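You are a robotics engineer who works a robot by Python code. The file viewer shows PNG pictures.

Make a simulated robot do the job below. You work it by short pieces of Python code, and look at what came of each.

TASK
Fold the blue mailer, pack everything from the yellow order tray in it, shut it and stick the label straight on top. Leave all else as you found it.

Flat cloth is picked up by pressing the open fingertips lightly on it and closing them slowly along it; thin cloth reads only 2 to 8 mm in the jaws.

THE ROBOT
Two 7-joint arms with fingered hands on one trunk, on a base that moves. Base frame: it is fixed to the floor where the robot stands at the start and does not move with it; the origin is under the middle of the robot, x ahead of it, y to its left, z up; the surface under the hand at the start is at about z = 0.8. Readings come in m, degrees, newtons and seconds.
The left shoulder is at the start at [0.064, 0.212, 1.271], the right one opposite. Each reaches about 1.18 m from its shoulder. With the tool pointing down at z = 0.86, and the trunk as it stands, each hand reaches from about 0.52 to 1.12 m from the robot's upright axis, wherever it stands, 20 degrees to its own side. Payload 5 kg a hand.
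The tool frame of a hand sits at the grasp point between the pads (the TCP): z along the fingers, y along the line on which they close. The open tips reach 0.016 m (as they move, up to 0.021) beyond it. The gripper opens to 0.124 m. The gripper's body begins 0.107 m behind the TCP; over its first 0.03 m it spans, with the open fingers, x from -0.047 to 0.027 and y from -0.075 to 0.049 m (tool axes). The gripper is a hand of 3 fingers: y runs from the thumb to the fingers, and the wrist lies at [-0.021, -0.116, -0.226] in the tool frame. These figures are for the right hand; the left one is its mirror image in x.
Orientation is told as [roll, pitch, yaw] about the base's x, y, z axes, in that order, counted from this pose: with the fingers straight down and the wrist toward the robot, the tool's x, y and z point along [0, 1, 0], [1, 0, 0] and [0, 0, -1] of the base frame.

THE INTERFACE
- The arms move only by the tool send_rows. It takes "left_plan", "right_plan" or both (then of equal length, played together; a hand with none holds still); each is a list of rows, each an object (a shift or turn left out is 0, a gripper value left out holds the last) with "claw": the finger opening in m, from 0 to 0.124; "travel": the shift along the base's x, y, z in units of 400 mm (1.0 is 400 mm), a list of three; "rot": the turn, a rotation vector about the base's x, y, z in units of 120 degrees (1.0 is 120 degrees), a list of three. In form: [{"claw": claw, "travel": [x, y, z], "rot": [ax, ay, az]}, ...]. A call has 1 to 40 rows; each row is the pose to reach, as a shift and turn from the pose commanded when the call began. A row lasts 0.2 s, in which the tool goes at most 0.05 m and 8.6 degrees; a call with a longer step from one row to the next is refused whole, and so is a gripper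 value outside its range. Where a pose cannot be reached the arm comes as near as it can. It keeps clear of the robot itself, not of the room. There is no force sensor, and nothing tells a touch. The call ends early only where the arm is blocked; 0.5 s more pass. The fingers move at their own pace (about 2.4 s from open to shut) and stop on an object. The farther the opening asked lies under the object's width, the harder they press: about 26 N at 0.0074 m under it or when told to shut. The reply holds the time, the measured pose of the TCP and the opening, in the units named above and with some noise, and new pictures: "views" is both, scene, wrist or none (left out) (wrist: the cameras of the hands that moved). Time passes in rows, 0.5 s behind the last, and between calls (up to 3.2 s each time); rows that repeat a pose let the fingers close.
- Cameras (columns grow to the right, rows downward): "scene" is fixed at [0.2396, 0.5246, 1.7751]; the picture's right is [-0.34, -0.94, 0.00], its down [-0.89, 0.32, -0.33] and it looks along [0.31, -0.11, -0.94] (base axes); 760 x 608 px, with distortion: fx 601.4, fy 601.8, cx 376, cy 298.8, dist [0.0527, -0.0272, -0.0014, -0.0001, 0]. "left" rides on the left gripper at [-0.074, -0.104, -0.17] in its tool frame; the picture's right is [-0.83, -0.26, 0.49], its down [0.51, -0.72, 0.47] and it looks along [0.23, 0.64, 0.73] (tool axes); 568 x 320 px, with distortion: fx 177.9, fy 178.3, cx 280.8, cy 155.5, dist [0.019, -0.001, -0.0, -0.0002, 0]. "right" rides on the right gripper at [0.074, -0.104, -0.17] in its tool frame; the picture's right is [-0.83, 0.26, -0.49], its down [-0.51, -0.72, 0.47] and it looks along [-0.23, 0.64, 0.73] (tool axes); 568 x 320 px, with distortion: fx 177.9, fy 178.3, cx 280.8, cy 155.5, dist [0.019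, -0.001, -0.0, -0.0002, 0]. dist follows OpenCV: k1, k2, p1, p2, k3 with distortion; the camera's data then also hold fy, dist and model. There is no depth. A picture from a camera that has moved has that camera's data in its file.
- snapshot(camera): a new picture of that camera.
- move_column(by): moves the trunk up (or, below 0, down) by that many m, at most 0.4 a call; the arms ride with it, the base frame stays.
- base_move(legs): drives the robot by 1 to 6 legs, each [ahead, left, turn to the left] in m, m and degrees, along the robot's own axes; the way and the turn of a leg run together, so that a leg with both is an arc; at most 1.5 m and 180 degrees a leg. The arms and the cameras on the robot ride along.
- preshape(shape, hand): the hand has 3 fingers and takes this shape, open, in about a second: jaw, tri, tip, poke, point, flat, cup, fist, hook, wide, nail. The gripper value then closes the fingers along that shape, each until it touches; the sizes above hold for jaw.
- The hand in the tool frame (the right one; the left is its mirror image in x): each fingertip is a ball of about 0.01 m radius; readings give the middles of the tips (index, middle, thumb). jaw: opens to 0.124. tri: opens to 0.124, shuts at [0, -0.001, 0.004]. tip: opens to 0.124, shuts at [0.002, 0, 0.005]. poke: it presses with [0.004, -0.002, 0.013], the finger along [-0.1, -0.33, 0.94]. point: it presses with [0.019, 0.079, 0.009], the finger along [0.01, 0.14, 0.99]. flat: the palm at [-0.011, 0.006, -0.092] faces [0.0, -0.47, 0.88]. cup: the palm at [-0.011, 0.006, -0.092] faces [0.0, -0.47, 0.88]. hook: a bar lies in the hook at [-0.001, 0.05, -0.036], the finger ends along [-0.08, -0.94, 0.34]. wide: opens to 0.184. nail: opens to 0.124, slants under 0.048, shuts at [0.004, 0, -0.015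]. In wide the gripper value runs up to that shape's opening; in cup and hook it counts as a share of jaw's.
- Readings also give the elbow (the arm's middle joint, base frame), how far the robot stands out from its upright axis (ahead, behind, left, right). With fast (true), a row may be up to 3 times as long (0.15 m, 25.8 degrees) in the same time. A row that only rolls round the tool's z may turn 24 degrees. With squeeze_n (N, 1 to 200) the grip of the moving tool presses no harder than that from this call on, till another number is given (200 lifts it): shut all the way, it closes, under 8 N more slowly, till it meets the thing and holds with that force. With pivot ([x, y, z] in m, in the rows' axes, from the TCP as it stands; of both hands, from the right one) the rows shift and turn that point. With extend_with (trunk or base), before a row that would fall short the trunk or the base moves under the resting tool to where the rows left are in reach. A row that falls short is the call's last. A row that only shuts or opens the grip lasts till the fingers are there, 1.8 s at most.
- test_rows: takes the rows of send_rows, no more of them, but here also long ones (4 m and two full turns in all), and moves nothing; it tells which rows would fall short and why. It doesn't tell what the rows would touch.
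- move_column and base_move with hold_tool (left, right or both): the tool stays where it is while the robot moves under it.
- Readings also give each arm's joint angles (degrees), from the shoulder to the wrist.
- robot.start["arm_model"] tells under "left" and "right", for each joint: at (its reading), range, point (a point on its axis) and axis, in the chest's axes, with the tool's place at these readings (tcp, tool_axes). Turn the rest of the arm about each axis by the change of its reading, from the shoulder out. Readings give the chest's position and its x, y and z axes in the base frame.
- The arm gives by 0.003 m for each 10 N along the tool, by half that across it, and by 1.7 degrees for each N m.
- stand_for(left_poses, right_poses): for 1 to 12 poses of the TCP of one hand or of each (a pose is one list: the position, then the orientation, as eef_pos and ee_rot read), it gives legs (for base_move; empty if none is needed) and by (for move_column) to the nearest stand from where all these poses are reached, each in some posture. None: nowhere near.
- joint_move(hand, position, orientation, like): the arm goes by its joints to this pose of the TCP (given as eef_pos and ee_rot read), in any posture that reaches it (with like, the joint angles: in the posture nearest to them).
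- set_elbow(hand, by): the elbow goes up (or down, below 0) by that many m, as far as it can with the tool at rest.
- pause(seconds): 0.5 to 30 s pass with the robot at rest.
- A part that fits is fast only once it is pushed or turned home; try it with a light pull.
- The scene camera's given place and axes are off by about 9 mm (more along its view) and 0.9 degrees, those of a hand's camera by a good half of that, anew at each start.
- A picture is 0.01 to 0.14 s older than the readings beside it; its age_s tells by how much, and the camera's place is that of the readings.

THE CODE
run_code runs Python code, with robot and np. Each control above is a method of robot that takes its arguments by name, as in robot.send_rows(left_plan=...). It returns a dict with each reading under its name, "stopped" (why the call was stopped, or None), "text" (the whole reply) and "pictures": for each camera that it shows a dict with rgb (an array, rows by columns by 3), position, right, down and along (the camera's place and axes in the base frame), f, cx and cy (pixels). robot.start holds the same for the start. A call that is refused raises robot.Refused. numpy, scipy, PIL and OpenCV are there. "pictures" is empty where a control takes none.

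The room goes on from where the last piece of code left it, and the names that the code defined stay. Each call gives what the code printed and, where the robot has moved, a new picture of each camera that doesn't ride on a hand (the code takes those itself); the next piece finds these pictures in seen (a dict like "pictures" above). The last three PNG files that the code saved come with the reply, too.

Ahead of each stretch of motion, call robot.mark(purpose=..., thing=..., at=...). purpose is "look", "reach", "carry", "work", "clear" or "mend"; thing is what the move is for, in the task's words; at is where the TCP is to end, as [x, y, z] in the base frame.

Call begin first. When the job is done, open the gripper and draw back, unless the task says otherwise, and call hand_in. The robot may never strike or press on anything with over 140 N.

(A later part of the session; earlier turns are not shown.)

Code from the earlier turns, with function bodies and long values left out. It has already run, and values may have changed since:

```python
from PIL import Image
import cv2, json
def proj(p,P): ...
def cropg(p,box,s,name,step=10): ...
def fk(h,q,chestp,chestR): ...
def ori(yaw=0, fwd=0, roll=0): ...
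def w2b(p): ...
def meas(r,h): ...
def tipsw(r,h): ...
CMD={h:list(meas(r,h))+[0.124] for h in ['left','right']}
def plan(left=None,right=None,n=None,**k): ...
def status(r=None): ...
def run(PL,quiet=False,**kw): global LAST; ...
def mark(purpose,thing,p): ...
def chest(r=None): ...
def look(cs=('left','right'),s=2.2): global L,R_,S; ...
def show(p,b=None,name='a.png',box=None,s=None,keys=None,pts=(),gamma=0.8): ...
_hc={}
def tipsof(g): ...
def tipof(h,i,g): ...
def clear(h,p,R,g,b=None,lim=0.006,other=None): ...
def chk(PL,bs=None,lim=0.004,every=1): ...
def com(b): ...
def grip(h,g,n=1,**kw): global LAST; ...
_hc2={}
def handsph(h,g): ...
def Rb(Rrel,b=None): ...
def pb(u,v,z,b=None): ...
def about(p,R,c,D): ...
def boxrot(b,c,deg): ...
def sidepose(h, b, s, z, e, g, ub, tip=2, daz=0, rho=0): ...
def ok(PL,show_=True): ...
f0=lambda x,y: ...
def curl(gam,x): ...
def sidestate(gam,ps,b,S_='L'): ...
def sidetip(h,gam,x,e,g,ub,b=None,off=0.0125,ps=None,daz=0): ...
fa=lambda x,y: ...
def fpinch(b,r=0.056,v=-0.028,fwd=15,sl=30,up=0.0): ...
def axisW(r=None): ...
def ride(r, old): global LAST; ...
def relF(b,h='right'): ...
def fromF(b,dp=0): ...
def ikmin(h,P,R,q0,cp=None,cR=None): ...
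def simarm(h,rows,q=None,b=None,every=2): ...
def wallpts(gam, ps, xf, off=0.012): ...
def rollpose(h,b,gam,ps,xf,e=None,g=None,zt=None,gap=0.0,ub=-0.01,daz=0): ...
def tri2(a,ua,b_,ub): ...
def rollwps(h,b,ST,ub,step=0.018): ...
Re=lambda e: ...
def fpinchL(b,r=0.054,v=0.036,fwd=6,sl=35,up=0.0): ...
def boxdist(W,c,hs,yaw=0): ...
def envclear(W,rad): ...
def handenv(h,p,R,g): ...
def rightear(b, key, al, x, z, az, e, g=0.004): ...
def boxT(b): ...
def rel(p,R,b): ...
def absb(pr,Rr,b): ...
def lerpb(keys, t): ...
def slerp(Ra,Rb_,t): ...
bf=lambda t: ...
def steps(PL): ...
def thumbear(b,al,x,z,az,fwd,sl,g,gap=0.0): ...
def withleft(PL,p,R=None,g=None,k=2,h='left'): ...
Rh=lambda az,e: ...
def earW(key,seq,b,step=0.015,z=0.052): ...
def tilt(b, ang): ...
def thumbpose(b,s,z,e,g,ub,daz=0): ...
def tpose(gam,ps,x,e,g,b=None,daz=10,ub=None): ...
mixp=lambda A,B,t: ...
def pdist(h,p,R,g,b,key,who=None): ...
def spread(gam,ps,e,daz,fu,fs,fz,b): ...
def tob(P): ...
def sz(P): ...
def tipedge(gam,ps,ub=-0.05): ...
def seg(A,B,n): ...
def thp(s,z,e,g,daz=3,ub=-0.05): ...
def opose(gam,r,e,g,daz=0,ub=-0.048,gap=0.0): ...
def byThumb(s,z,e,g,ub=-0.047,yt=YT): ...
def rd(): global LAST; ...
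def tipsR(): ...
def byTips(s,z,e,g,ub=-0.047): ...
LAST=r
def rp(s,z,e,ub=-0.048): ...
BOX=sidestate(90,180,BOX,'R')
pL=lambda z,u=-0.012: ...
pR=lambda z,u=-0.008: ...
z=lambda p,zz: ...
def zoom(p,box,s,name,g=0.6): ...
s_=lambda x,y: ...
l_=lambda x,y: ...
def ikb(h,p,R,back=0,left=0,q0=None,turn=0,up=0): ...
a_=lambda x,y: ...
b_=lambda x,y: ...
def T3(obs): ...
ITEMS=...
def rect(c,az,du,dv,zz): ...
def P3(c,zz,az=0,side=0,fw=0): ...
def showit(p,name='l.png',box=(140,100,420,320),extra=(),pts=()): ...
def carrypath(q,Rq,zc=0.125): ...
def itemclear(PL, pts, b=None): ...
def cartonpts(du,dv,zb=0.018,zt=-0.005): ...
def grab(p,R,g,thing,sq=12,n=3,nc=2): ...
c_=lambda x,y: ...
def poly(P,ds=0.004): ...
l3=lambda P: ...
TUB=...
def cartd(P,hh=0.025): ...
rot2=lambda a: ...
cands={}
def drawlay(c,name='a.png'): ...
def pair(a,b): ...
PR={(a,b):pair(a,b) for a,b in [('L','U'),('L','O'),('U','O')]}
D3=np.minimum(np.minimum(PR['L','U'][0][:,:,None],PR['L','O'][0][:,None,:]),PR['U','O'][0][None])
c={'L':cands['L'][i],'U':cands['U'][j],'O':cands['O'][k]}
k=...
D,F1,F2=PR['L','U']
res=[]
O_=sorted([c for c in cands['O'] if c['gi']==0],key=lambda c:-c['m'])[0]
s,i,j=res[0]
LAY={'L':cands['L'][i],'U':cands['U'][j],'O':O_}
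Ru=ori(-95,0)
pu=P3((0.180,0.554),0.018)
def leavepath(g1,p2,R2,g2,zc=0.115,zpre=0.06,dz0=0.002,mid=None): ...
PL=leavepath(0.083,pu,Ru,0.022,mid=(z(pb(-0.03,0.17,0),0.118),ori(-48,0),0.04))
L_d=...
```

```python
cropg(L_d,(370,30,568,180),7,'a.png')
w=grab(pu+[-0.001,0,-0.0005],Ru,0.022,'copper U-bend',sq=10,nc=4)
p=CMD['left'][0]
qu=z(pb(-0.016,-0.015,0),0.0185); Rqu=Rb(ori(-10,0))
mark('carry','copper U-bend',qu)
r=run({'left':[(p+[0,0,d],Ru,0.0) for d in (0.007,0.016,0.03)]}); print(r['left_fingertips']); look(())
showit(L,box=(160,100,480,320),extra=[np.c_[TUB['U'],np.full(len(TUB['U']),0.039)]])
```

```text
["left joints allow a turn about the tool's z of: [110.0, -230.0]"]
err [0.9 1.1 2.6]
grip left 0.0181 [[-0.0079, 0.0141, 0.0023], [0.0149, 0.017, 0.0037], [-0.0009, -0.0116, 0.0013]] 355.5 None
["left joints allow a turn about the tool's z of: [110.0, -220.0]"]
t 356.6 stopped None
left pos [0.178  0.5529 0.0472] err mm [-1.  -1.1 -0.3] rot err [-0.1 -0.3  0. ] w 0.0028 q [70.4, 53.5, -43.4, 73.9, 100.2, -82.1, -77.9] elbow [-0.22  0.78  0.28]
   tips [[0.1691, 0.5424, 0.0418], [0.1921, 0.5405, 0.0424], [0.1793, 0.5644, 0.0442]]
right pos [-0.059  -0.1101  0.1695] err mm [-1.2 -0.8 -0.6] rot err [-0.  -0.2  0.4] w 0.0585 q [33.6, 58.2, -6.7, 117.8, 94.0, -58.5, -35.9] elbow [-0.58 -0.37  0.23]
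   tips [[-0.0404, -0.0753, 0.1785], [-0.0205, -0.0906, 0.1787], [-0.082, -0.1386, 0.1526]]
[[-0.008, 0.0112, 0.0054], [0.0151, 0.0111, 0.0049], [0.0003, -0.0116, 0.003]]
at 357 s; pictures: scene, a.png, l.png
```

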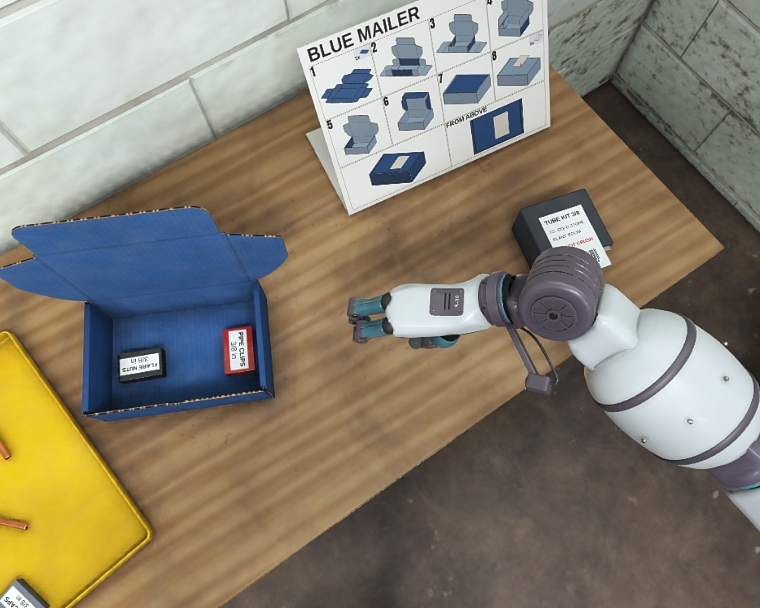

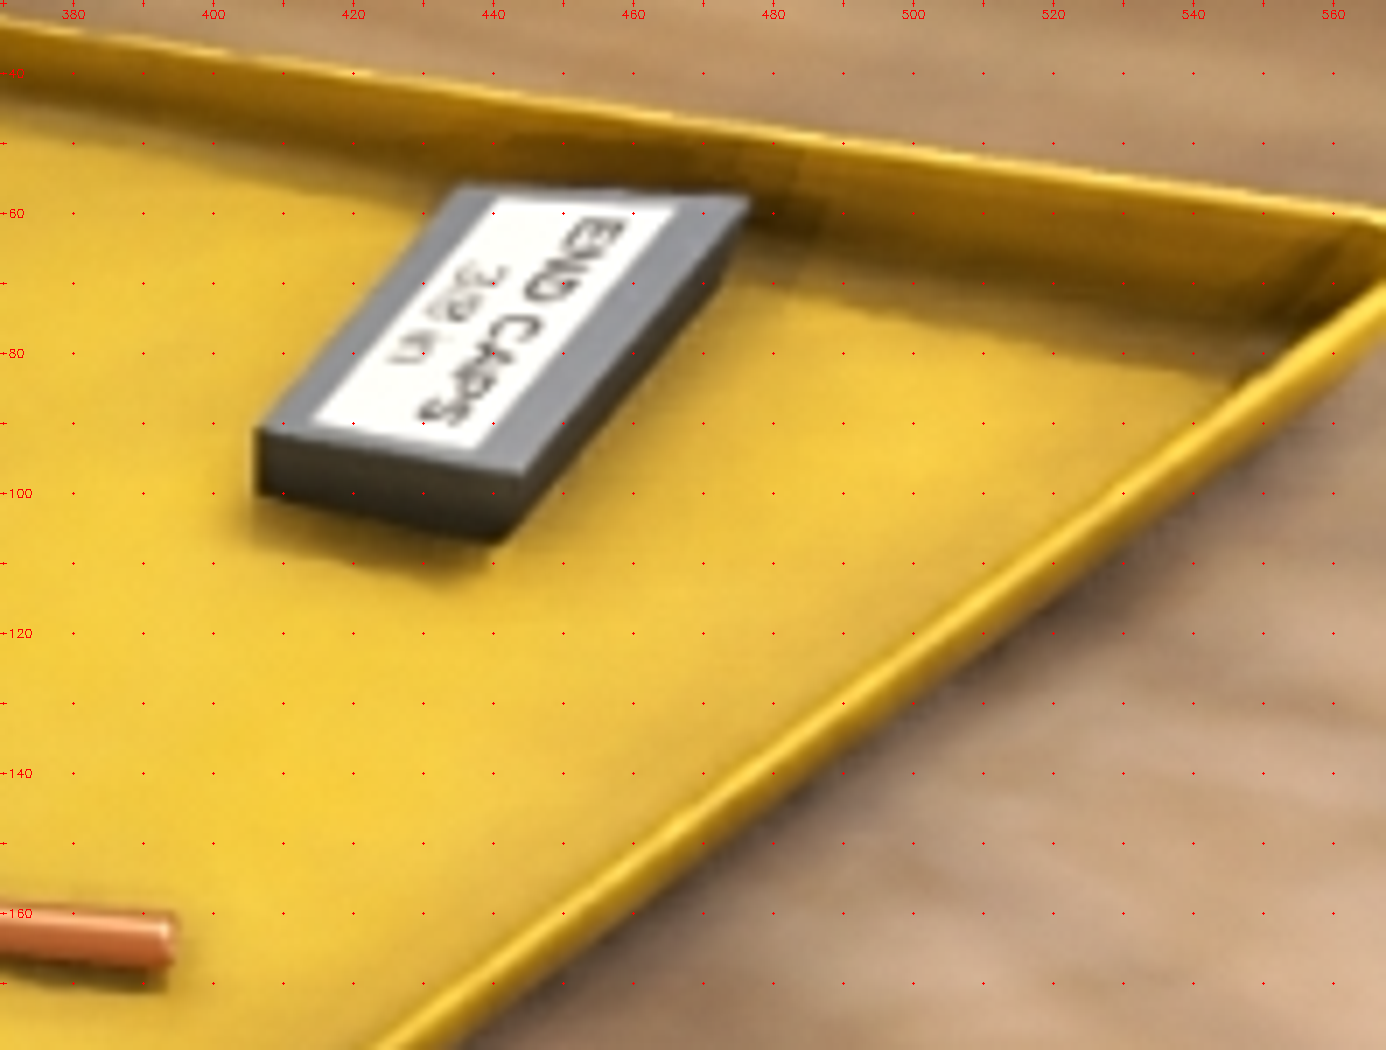

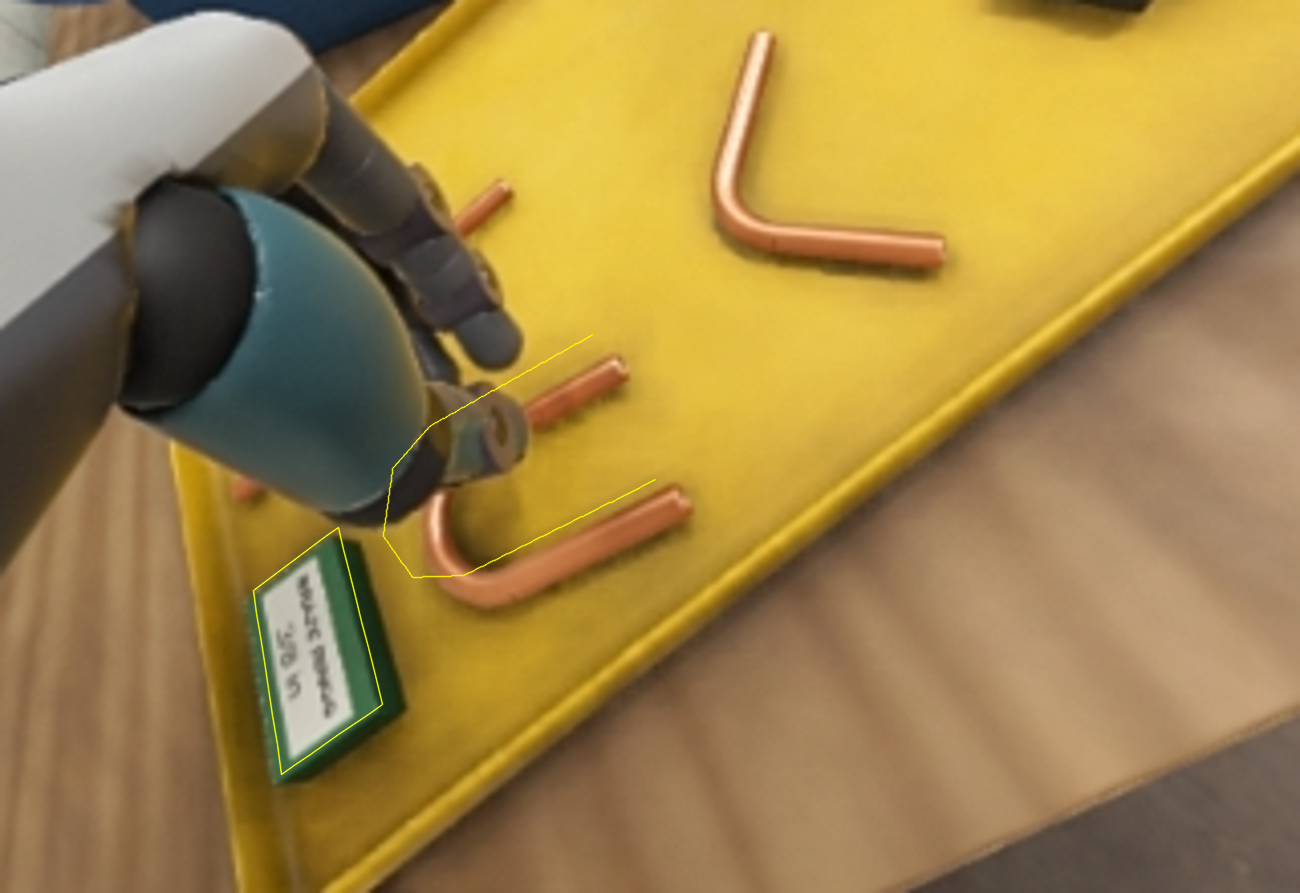

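```python
mark('mend','copper U-bend',pu)
r=robot.preshape(shape='nail',hand='left'); LAST=r; print(r['left_fingertips'],r['left_gripper_width'],r['t']); CMD['left'][2]=0.124
r=grip('left',0.02,n=2,squeeze_n=200); print(r['left_fingertips']); status(); look(())
showit(L,box=(160,100,480,320),extra=[np.c_[TUB['U'],np.full(len(TUB['U']),0.009)]],pts=list(tipsw(r,'left')))
```

```text
[[-0.0007, 0.0654, 0.0048], [0.0131, -0.0054, -0.0546], [0.0002, -0.067, 0.0038]] 0.1132 357.5
grip left 0.0194 [[-0.0055, 0.019, -0.0142], [0.0118, -0.0038, -0.0576], [-0.0036, -0.0212, -0.0169]] 360.2 None
[[-0.0055, 0.019, -0.0142], [0.0118, -0.0038, -0.0576], [-0.0036, -0.0212, -0.0169]]
t 360.2 stopped None
left pos [0.1779 0.5528 0.0469] err mm [-1.1 -1.2 -0.6] rot err [-0.1 -0.2  0. ] w 0.0194 q [70.4, 53.5, -43.4, 73.8, 100.3, -82.2, -77.9] elbow [-0.22  0.78  0.28]
   tips [[0.1707, 0.5344, 0.0611], [0.1898, 0.5557, 0.1045], [0.1761, 0.5743, 0.0638]]
right pos [-0.059  -0.1101  0.1696] err mm [-1.2 -0.8 -0.5] rot err [-0.  -0.2  0.4] w 0.0585 q [33.6, 58.2, -6.7, 117.8, 94.0, -58.5, -35.9] elbow [-0.57 -0.37  0.23]
   tips [[-0.0404, -0.0753, 0.1786], [-0.0205, -0.0906, 0.1788], [-0.082, -0.1386, 0.1527]]
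at 360 s; pictures: scene, l.png
```

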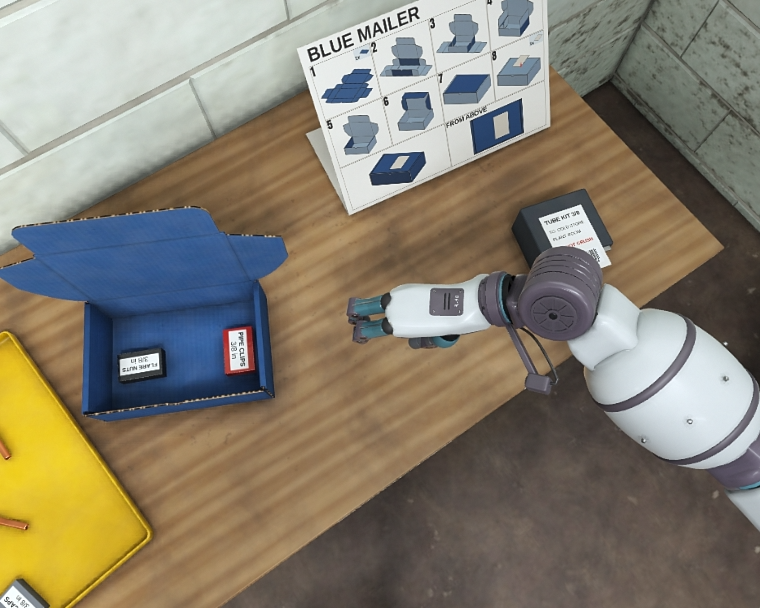

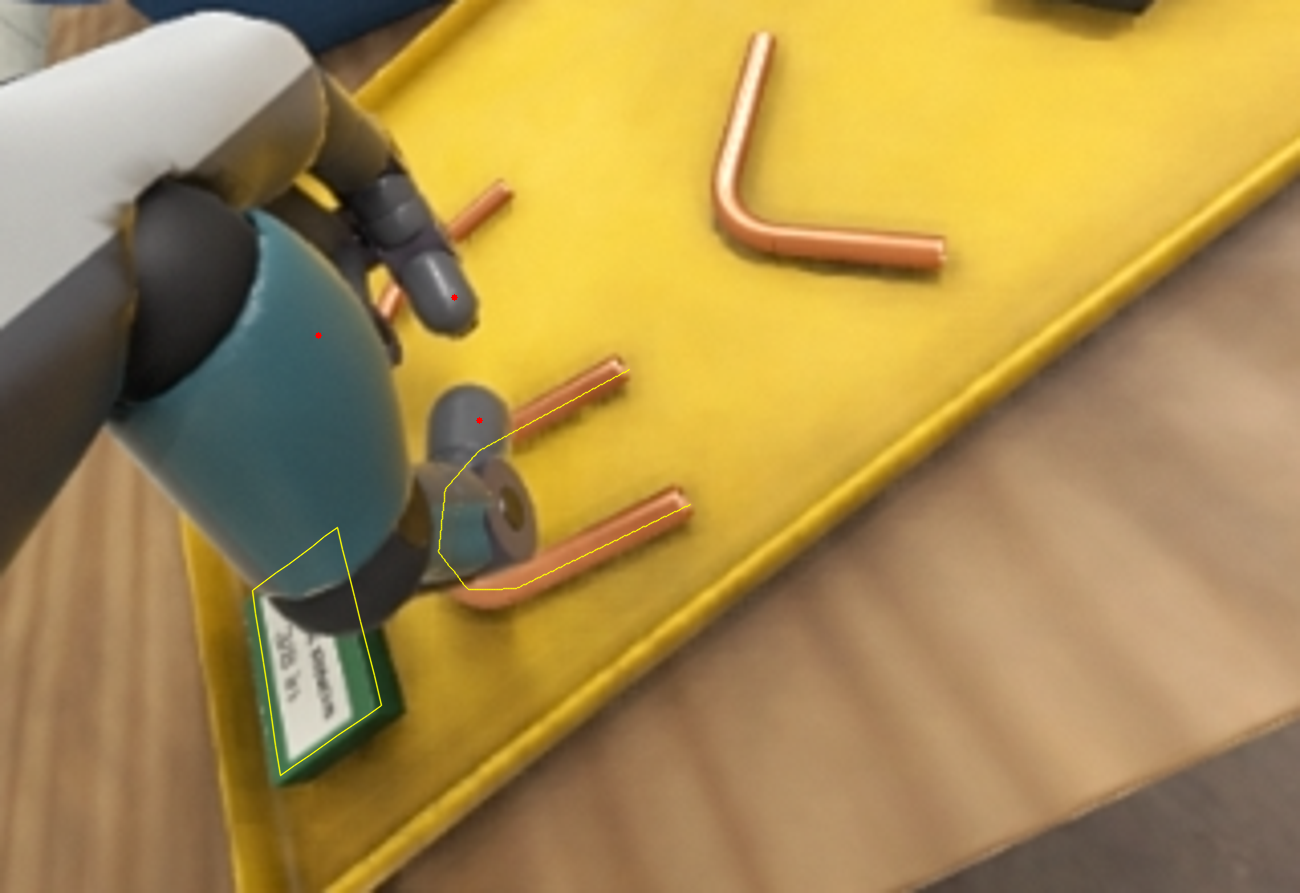

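```python
NT=np.array([-0.0045,-0.001,-0.0155])
def nailpose(c,R,zt): return np.r_[c[0],c[1],zt]-R@NT
pu=nailpose((0.190,0.5535),Ru,0.0175); print(pu)
p0=CMD['left'][0]
mark('mend','copper U-bend',pu)
r=run({'left':[(p0+(pu-p0)*t+[0,0,0],Ru,0.02) for t in (0.5,0.8,0.93,1)]},quiet=True)
print('err',((meas(r,'left')[0]-pu)*1000).round(1),r['left_fingertips'],tipsw(r,'left').round(4))
r=grip('left',0.0,n=3,squeeze_n=5); print(tipsw(r,'left').round(4),((meas(r,'left')[0]-pu)*1000).round(1)); look(())
showit(L,box=(160,100,480,320),extra=[np.c_[TUB['U'],np.full(len(TUB['U']),0.0105)]],pts=list(tipsw(r,'left')))
```

```text
[0.19439572 0.5521116  0.002     ]
["left joints allow a turn about the tool's z of: [100.0, -230.0]"]
err [ 0.1 -0.2 -0.6] [[-0.0047, 0.0196, -0.0144], [0.0134, -0.004, -0.0563], [-0.0036, -0.0212, -0.0169]] [[0.188  0.5328 0.0158]
 [0.208  0.5547 0.0577]
 [0.1927 0.5733 0.0183]]
grip left 0.0063 [[-0.0053, 0.014, -0.0155], [0.0133, -0.0053, -0.0593], [-0.0024, -0.0107, -0.0175]] 363.2 None
[[0.1878 0.5386 0.0166]
 [0.2079 0.5562 0.0604]
 [0.1929 0.5629 0.0186]] [-0.  -0.1 -0.9]
at 363 s; pictures: scene, l.png
```

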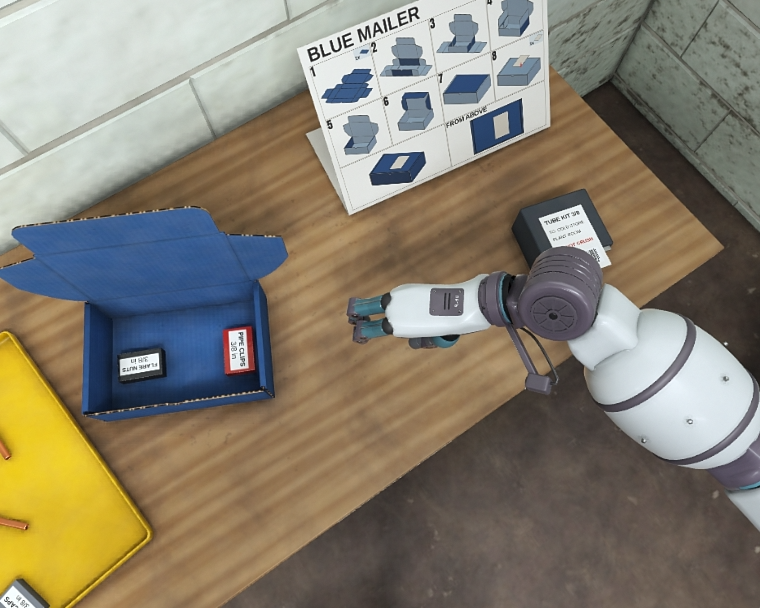

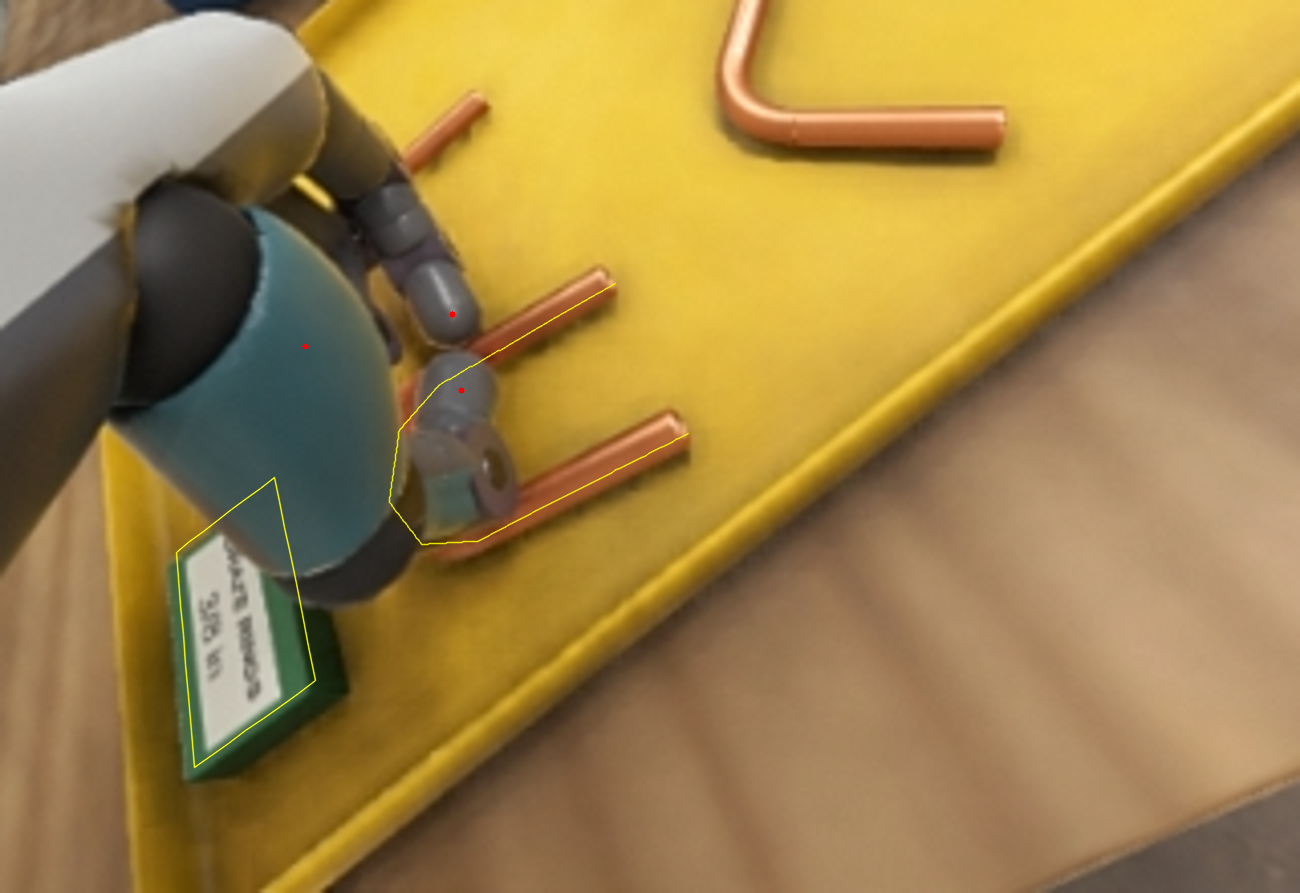

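```python
pu2=pu+[0,-0.0015,-0.004]
r=run({'left':[(pu,Ru,0.018),(pu+[0,-0.001,-0.001],Ru,0.018),(pu2,Ru,0.018)]},quiet=True)
print('err',((meas(r,'left')[0]-pu2)*1000).round(1),r['left_fingertips'],tipsw(r,'left').round(4),r['left_gripper_width'],r['left_joint angles'])
def fkpos(h,r=None):
    r=r or LAST; c,cR_=chest(r); return fk(h,r[h+'_joint angles'],c,cR_)[0]
print(fkpos('left'))
```

```text
["left joints allow a turn about the tool's z of: [100.0, -230.0]"]
err [-1.6  0.2  1.8] [[-0.0053, 0.0193, -0.0152], [0.0126, -0.0048, -0.0605], [-0.0014, -0.0169, -0.0167]] [[0.1858 0.532  0.0149]
 [0.2055 0.5543 0.0604]
 [0.1928 0.5677 0.0166]] 0.0158 [70.0, 49.6, -44.0, 67.3, 98.1, -81.0, -82.2]
[0.19489852 0.55082716 0.00085373]
at 365 s; pictures: scene
```

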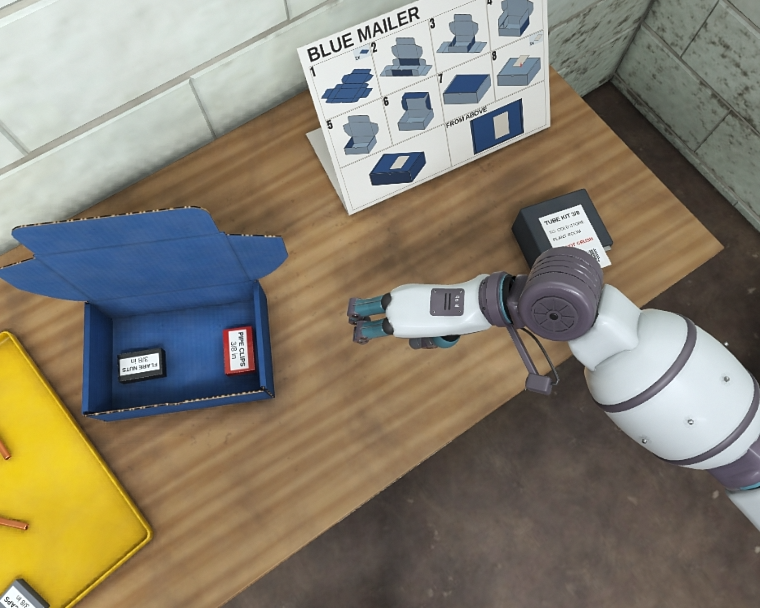

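```python
pu3=pu2+[0,0,0.001]
r=run({'left':[(pu3,Ru,0.0)]*4},quiet=True,squeeze_n=5)
print('err',((meas(r,'left')[0]-pu3)*1000).round(1),r['left_fingertips'],r['left_gripper_width'])
mark('carry','copper U-bend',qu)
r=run({'left':[(pu3+[0,0,d],Ru,0.0) for d in (0.006,0.014,0.022,0.03)]},quiet=True); print(r['left_fingertips'],r['left_gripper_width']); look(())
showit(L,box=(160,100,480,320),extra=[np.c_[TUB['U'],np.full(len(TUB['U']),0.0395)]],pts=list(tipsw(r,'left')))
```

```text
["left joints allow a turn about the tool's z of: [100.0, -230.0]"]
err [-1.4  0.5  0.5] [[-0.0053, 0.0087, -0.0148], [0.0126, -0.0048, -0.0605], [-0.0027, -0.0164, -0.0174]] 0.0047
["left joints allow a turn about the tool's z of: [100.0, -230.0]"]
[[-0.007, 0.0078, -0.0148], [0.0129, -0.0037, -0.0684], [-0.0032, -0.0151, -0.0169]] 0.0017
at 368 s; pictures: scene, l.png
```

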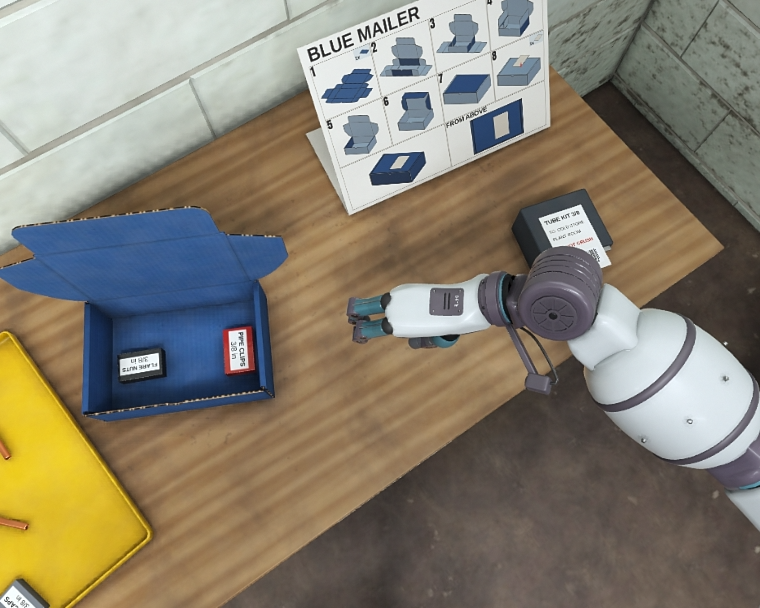

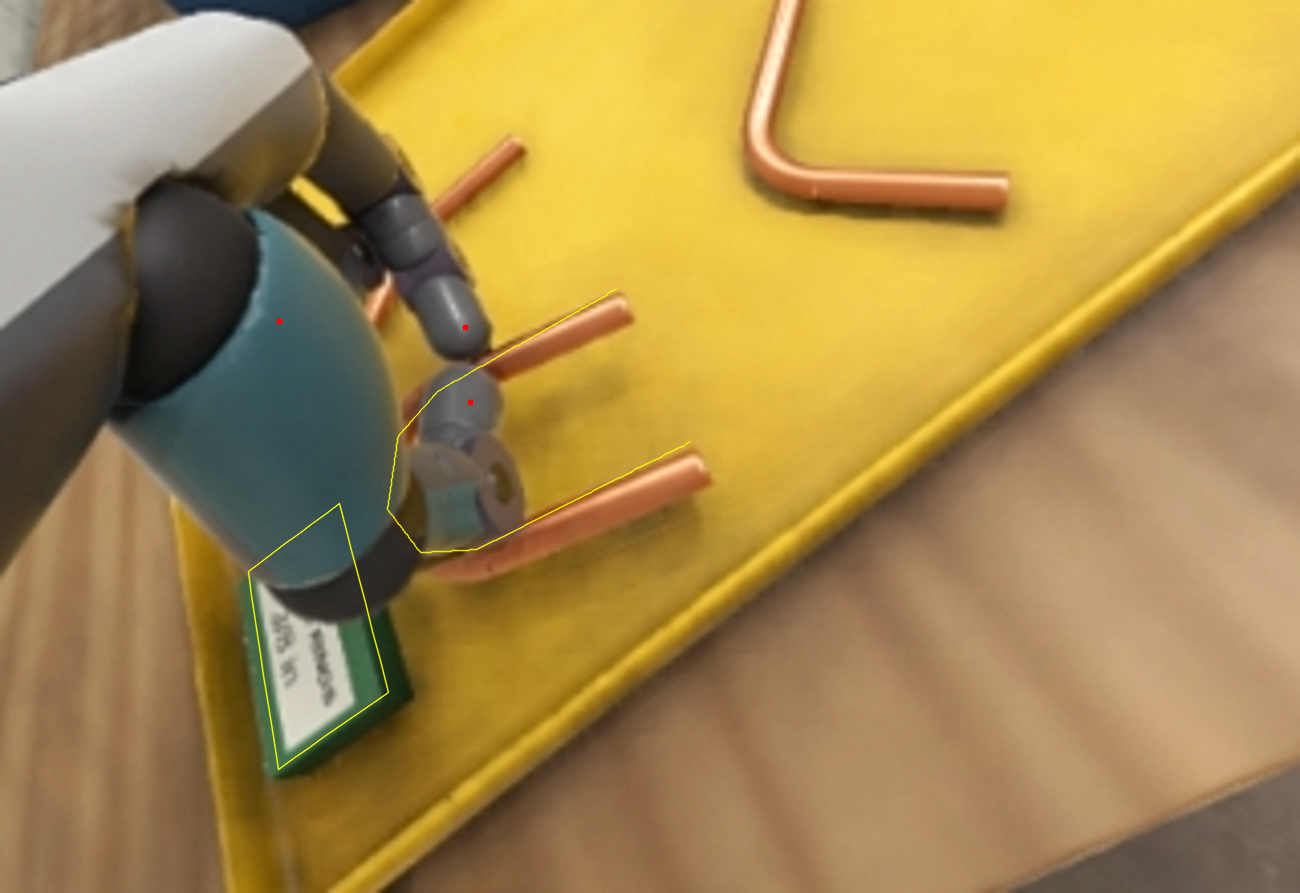

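```python
_tipsof_jaw=tipsof; SHAPE={'left':'nail','right':'jaw'}
_handsph_jaw=handsph
def tips_nail(g):
    y=0.01+g/2; return np.array([[0.0055,y-0.001,-0.0145],[-0.013,-0.004,-0.06],[0.003,-y-0.002,-0.017]])
_hcn={}
def handsph(h,g):
    global tipsof
    if SHAPE[h]=='jaw': return _handsph_jaw(h,g)
    key=(h,round(g,3))
    if key not in _hcn:
        sv1,sv2=dict(_hc),dict(_hc2); _hc.clear(); _hc2.clear(); tipsof=tips_nail
        try: _hcn[key]=_handsph_jaw(h,g)
        finally: tipsof=_tipsof_jaw; _hc.clear(); _hc2.clear(); _hc.update(sv1); _hc2.update(sv2)
    return _hcn[key]
C,rad,nm=handsph('left',0.004); p,R=meas(LAST,'left'); W=C@R.T+p
im=np.array(Image.fromarray(L['rgb']).resize((568*2,640)))
for w_,r_,n_ in zip(W,rad,nm):
    if n_ in ('thumb','index','middle'):
        uv=proj(L,w2b(w_))[0]; d=(w2b(w_)-L['position'])@L['along']; cv2.circle(im,(int(uv[0]*2+1),int(uv[1]*2+1)),int(2*178*r_/d),(255,0,0),1)
Image.fromarray(im[150:560,250:750]).resize((1250,1025)).save('a.png')
for n_ in ('thumb','index','middle'):
    m=np.array(nm)==n_; print(n_,(C[m,1]-rad[m]).min().round(3),(C[m,1]+rad[m]).max().round(3))
for ps,u,v in [(-10,-0.016,-0.005),(-20,-0.012,-0.005),(-30,-0.012,-0.005),(-70,-0.03,0.0)]:
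    Rq=Rb(ori(ps,0)); q=nailpose(pb(u,v,0),Rq,0.014); print(ps,clear('left',q,Rq,0.016,BOX,0.02))
```

```text
thumb -0.078 -0.002
index 0.001 0.061
middle -0.014 0.056
-10 {'base': ('index', 1), 'F': ('thumb', -7), 'table': ('index', 3)}
-20 {'base': ('index', 1), 'F': ('thumb', 0), 'table': ('index', 3)}
-30 {'base': ('index', 1), 'F': ('thumb', 5), 'table': ('index', 3)}
-70 {'base': ('index', 1), 'table': ('index', 3)}
at 368 s; pictures: a.png
```

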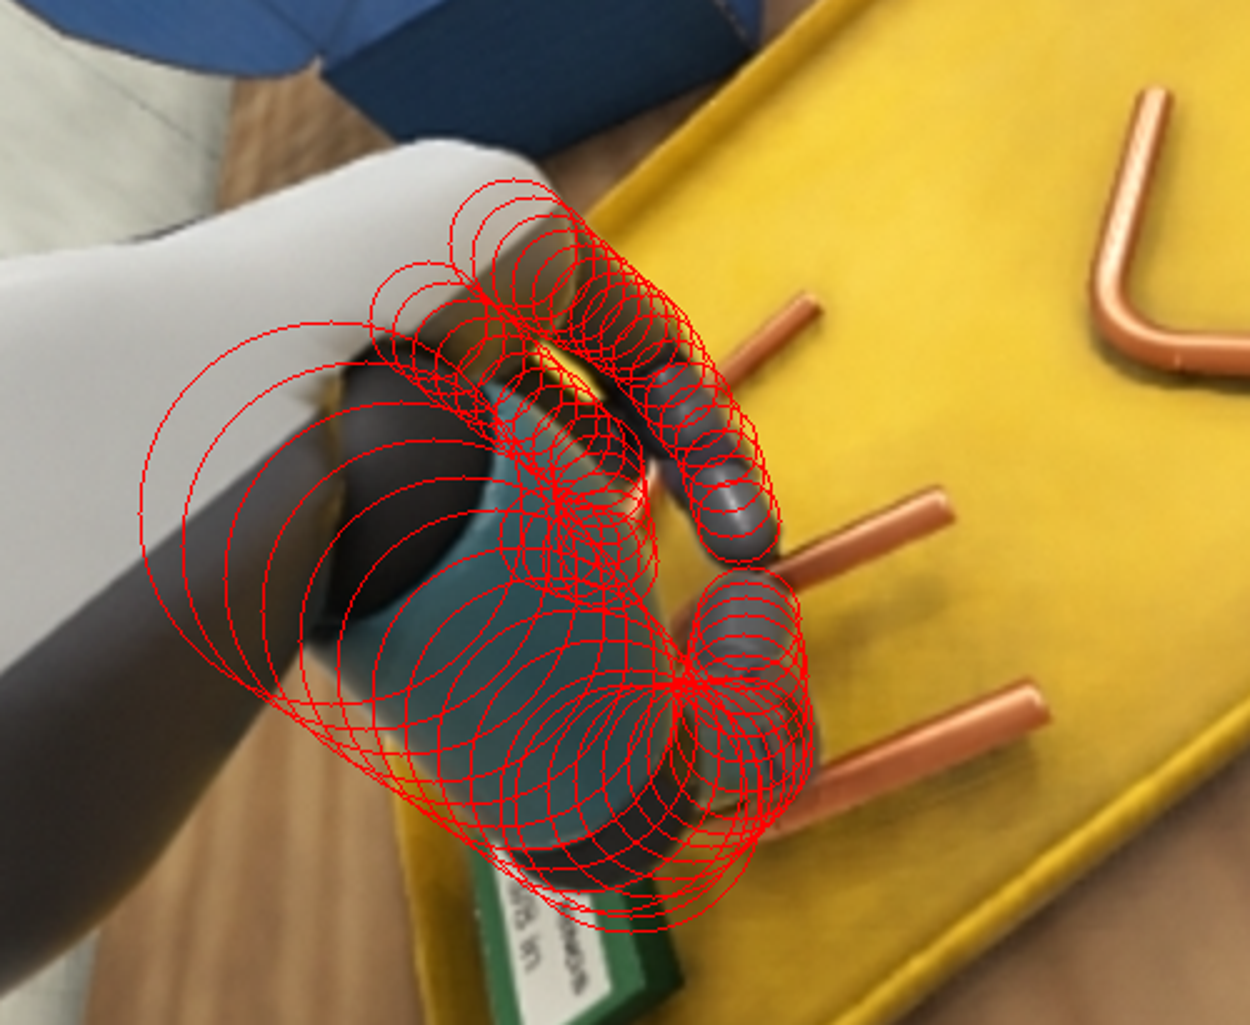

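```python
GR={'L':[((0.0765,0.5125),-46.6),((0.086,0.529),-3),((0.082,0.5195),-25)],'U':[((0.190,0.5535),-95)],'O':[((0.226,0.4868),-50.3)]}
Cw,rw,nm_=handsph('left',0.016); Cw=Cw-[NT[0],-0.003,NT[2]]
cands={}
for k in TUB:
    out=[]
    for gi,(gp,az) in enumerate(GR[k]):
        loc=(TUB[k]-gp)@rot2(az)
        for ps in range(-120,41,5):
            Hh=Cw@ori(ps,0).T+[0,0,0.014]; Tl=loc@rot2(ps).T
            zt=Hh[:,2]-rw*0.3
            back=(Hh[:,0]+rw)[zt<0.33].max(); m=zt<0.088
            front=(Hh[m,0]-rw[m]).min(); lf=(Hh[m,1]+rw[m]).max(); rt=(Hh[m,1]-rw[m]).min()
            for u in np.arange(-0.06,0.061,0.003):
                if u+back>0.082 or u+front<-0.085 or u+Tl[:,0].min()<-0.067 or u+Tl[:,0].max()>0.077: continue
                for v in np.arange(-0.08,0.081,0.004):
                    if v+lf>0.119 or v+rt<-0.118 or abs(v+Tl[:,1]).max()>0.105: continue
                    T=Tl+[u,v]; dc=cartd(np.c_[T,np.full(len(T),0.008)]).min()-0.005
                    if dc<0.003: continue
                    lo=Hh[:,2]<0.05; Hl=Hh[lo]+[u,v,0]; dh=(cartd(Hl)-rw[lo]).min()
                    if dh<0.003: continue
                    tips=np.array([rot2(ps)@[s*0.018,0] for s in (1,-1)])+[u,v]
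                    out.append(dict(gi=gi,ps=ps,u=u,v=v,T=T[::2],tips=tips,turn=abs(ps+BOX['yaw']-az),m=min(dc,dh)))
    cands[k]=out; print(k,len(out))
PR={(a,b):pair(a,b) for a,b in [('L','U'),('L','O'),('U','O')]}
for k,(D,F1,F2) in PR.items(): print(k,D.max().round(3),(D>0.011).sum())
D3=np.minimum(np.minimum(PR['L','U'][0][:,:,None],PR['L','O'][0][:,None,:]),PR['U','O'][0][None]); print(D3.max())
D,F1,F2=PR['L','U']; res=[]
for i,j in zip(*np.where((D>0.0125)&(F2>0.0175))):
    a,b=cands['L'][i],cands['U'][j]; res.append((a['turn']+b['turn']-6000*min(D[i,j]-0.0125,F2[i,j]-0.0175,a['m']-0.003,b['m']-0.003,0.005),i,j))
res.sort(); print(len(res))
for s,i,j in res[:6]:
    print(round(s),round(D[i,j],4),round(F2[i,j],4),[(c['gi'],c['ps'],round(c['u'],3),round(c['v'],3),round(c['m'],3)) for c in (cands['L'][i],cands['U'][j])])
O_=sorted(cands['O'],key=lambda c:-c['m'])[0]; print(O_['ps'],O_['u'],O_['v'],O_['m'])
s,i,j=res[0]; LAY={'L':cands['L'][i],'U':cands['U'][j],'O':O_}; drawlay(LAY)
```

```text
L 176
U 55
O 38
('L', 'U') 0.005 0
('L', 'O') 0.017 20
('U', 'O') 0.005 0
0.004770428749718207
0
-30 0.003000000000000058 -0.003999999999999934 0.010392764115574708
Traceback (most recent call last):
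  File "code225", line 35, in <module>
    s,i,j=res[0]; LAY={'L':cands['L'][i],'U':cands['U'][j],'O':O_}; drawlay(LAY)
          ~~~^^^
IndexError: list index out of range
at 368 s; pictures: none, as the robot has not moved
```

```python
for k in cands:
    d={}
    for c in cands[k]: d.setdefault((c['gi'],c['ps']),[]).append((c['u'],c['v']))
    for kk,v in d.items(): v=np.array(v); print(k,kk,len(v),v.min(0).round(3),v.max(0).round(3))
```

```text
L (0, -45) 1 [-0.024 -0.008] [-0.024 -0.008]
L (0, -40) 4 [-0.021 -0.012] [-0.015 -0.008]
L (0, -35) 3 [-0.018 -0.012] [-0.015 -0.008]
L (0, -30) 4 [-0.015 -0.008] [-0.009 -0.004]
L (0, -25) 2 [-0.012 -0.004] [-0.009 -0.004]
L (0, -20) 3 [-0.009 -0.004] [-0.003 -0.004]
L (0, -15) 2 [-0.009  0.   ] [-0.006  0.   ]
L (0, -10) 5 [-0.006  0.   ] [0.006 0.   ]
L (0, -5) 8 [-0.003  0.   ] [0.012 0.004]
L (0, 0) 10 [0. 0.] [0.012 0.004]
L (0, 5) 8 [0.003 0.   ] [0.012 0.004]
L (0, 10) 7 [0.006 0.   ] [0.012 0.008]
L (0, 15) 5 [0.006 0.   ] [0.012 0.004]
L (0, 20) 9 [ 0.006 -0.004] [0.015 0.004]
L (0, 25) 6 [ 0.009 -0.008] [0.015 0.   ]
L (0, 30) 14 [ 0.006 -0.02 ] [0.018 0.   ]
L (0, 35) 20 [ 0.006 -0.02 ] [0.021 0.   ]
L (0, 40) 21 [ 0.003 -0.016] [0.024 0.   ]
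L (1, -55) 1 [ 0.021 -0.016] [ 0.021 -0.016]
L (1, -50) 6 [ 0.018 -0.024] [ 0.021 -0.012]
L (1, -25) 3 [ 0.    -0.028] [ 0.006 -0.028]
L (1, -20) 1 [-0.006 -0.028] [-0.006 -0.028]
L (1, -15) 4 [-0.009 -0.024] [-0.006 -0.016]
L (1, -10) 2 [-0.006 -0.016] [-0.006 -0.012]
L (1, -5) 4 [-0.006 -0.012] [-0.003 -0.004]
L (1, 0) 2 [-0.006 -0.004] [-0.006  0.   ]
L (1, 5) 1 [-0.006  0.004] [-0.006  0.004]
L (2, -30) 6 [-0.015 -0.02 ] [-0.009 -0.012]
L (2, -25) 4 [-0.012 -0.02 ] [-0.009 -0.012]
L (2, -20) 1 [-0.009 -0.008] [-0.009 -0.008]
L (2, -15) 1 [-0.009 -0.004] [-0.009 -0.004]
L (2, 0) 2 [-0.006  0.004] [-0.003  0.004]
L (2, 40) 6 [ 0.021 -0.016] [0.024 0.   ]
U (0, -55) 1 [ 0.021 -0.016] [ 0.021 -0.016]
U (0, -50) 5 [ 0.015 -0.02 ] [ 0.021 -0.016]
U (0, -45) 6 [ 0.009 -0.02 ] [ 0.018 -0.016]
U (0, -40) 7 [ 0.    -0.016] [ 0.018 -0.016]
U (0, -30) 8 [-0.006 -0.012] [ 0.015 -0.012]
U (0, -15) 9 [-0.009 -0.008] [ 0.015 -0.008]
U (0, 0) 7 [-0.006 -0.004] [ 0.012 -0.004]
U (0, 5) 3 [-0.006 -0.004] [-0.003  0.   ]
U (0, 10) 7 [-0.006  0.   ] [0.012 0.   ]
U (0, 15) 2 [0.009 0.004] [0.012 0.004]
O (0, -35) 4 [ 0.006 -0.016] [ 0.006 -0.004]
O (0, -30) 19 [ 0.    -0.012] [0.012 0.004]
O (0, -25) 15 [-0.003 -0.008] [0.015 0.004]
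at 368 s; pictures: none, as the robot has not moved
```

```python
NTg=np.array([-0.005,-0.003,-0.0158])
def npose(c,R,zt): return np.r_[c[0],c[1],zt]-R@NTg
def tubepts(k,gp,az):
    loc=(TUB[k]-gp)@rot2(az)   # forward, left
    return np.c_[loc[:,1],loc[:,0],np.full(len(loc),0.007)]+NTg
Rq=Rb(ori(-15,0)); qu=npose(pb(-0.007,-0.008,0),Rq,0.015); print(qu)
def carryn(q,Rq,zc=0.098,v=0.032,ztop=None):
    p,R,g=CMD['left']; d=q-p; d[2]=0; dn=d/np.linalg.norm(d); D=np.linalg.norm(d)
    sw=min(0.16,max(0.04,(tob(p)[1]-0.24)))
    W=[]
    if p[2]<0.02: W+=[(p+[0,0,0.022],R,g,0.008)]
    W+=[(z(p+dn*0.004,0.05),R,g,0.018),(z(p+dn*sw,zc),slerp(R,Rq,sw/D),g,v),(z(q-dn*0.03,zc),Rq,g,v),(z(q,zc-0.025),Rq,g,0.028),(q+[0,0,0.016],Rq,g,0.025),(q,Rq,g,0.009)]
    return plan(left=W,wmax=6)
PL=carryn(qu,Rq); print(len(PL['left']),itemclear(PL,tubepts('U',(0.190,0.5535),-95))); chk(PL,lim=0.004); steps(PL)
print(clear('left',qu,Rq,0.016,BOX,0.02))
if ok(PL):
    mark('carry','copper U-bend',qu); r=run(PL); print(r['left_fingertips']); look(()); show(L,BOX,'l.png',box=(140,60,500,320))
```

```text
[ 0.13105204  0.15518242 -0.0008    ]
19 (25, ('sL', 9))
18 {'left': {'base': ('index', 2), 'table': ('index', 4)}}
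left max step 0.031 4.8
{'base': ('index', 2), 'F': ('thumb', 6), 'table': ('index', 4)}
every row is in reach
["left joints allow a turn about the tool's z of: [190.0, -90.0]"]
t 371.8 stopped None
left pos [ 0.1304  0.1558 -0.0006] err mm [-0.6  0.7  0.2] rot err [-0.1 -0.1 -0.2] w 0.0018 q [68.5, 31.0, -57.2, 98.5, 38.1, -64.7, 24.4] elbow [-0.17  0.62  0.18]
   tips [[0.1318, 0.1455, 0.0142], [0.1359, 0.1681, 0.0678], [0.1183, 0.1626, 0.0174]]
right pos [-0.0592 -0.1087  0.1684] err mm [-1.5  0.6 -1.7] rot err [-0.  -0.2  0.4] w 0.0585 q [33.7, 58.3, -6.6, 117.9, 94.0, -58.5, -35.7] elbow [-0.58 -0.37  0.22]
   tips [[-0.0407, -0.0739, 0.1774], [-0.0207, -0.0892, 0.1776], [-0.0822, -0.1372, 0.1515]]
[[-0.007, 0.0078, -0.0148], [0.0129, -0.0037, -0.0684], [-0.0027, -0.0136, -0.018]]
at 372 s; pictures: scene, l.png
```

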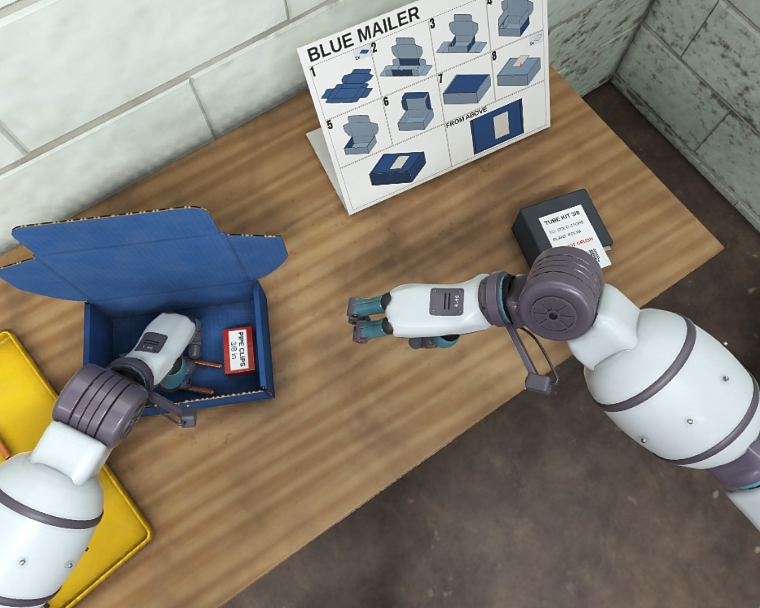

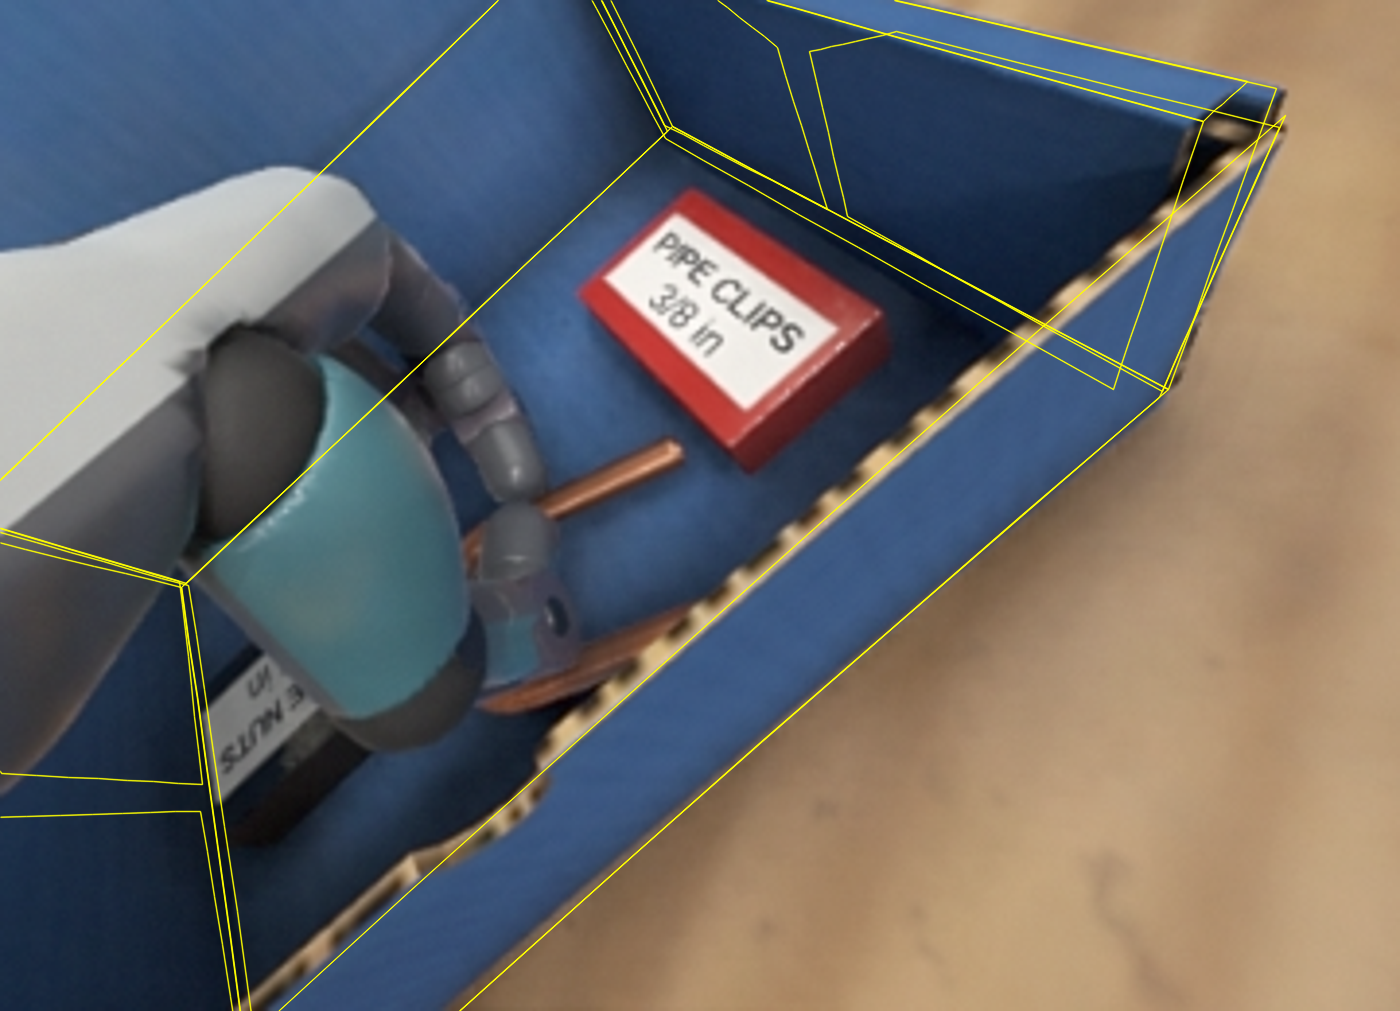

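```python
TUB['L']=poly([(0.039,0.477),(0.076,0.512),(0.087,0.528),(0.084,0.543),(0.051,0.579)])
Rl=ori(-46.6,0); gl=(0.0745,0.5105); pl_=nailpose(gl,Rl,0.0145)
PL=leavepath(0.018,pl_,Rl,0.02,zc=0.098,zpre=0.035); print(len(PL['left'])); steps(PL); chk(PL,lim=0.004)
if ok(PL):
    mark('reach','copper L-bend',pl_); r=run(PL); look(())
    showit(L,pts=[pl_+Rl@np.array(r['left_fingertips'][i]) for i in (0,2)],box=(160,100,420,320),extra=[np.c_[TUB[k],np.full(len(TUB[k]),0.009)] for k in 'LO']); L_e=L
    show(S,BOX,'s.png',box=(0,260,300,608),keys=['F'])
```

```text
15
left max step 0.038 0.7
0 {'left': {'base': ('index', 2), 'table': ('index', 4)}}
1 {'left': {'base': ('index', 4)}}
every row is in reach
["left joints allow a turn about the tool's z of: [180.0, -160.0]"]
t 376.1 stopped None
left pos [0.0779 0.5127 0.0359] err mm [-0.5 -0.2  0.9] rot err [-0.1 -0.4  0.2] w 0.0204 q [54.3, 71.8, -45.4, 110.2, 73.3, -45.3, -5.5] elbow [-0.33  0.88  0.33]
   tips [[0.0874, 0.4953, 0.0513], [0.0838, 0.5245, 0.0928], [0.062, 0.526, 0.0516]]
right pos [-0.0589 -0.1086  0.1686] err mm [-1.1  0.7 -1.5] rot err [-0.1 -0.3  0.4] w 0.0585 q [33.9, 58.4, -6.5, 118.0, 94.1, -58.5, -35.6] elbow [-0.58 -0.37  0.22]
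   tips [[-0.0403, -0.0738, 0.1776], [-0.0204, -0.089, 0.1778], [-0.0819, -0.1371, 0.1517]]
at 376 s; pictures: scene, l.png, s.png
```

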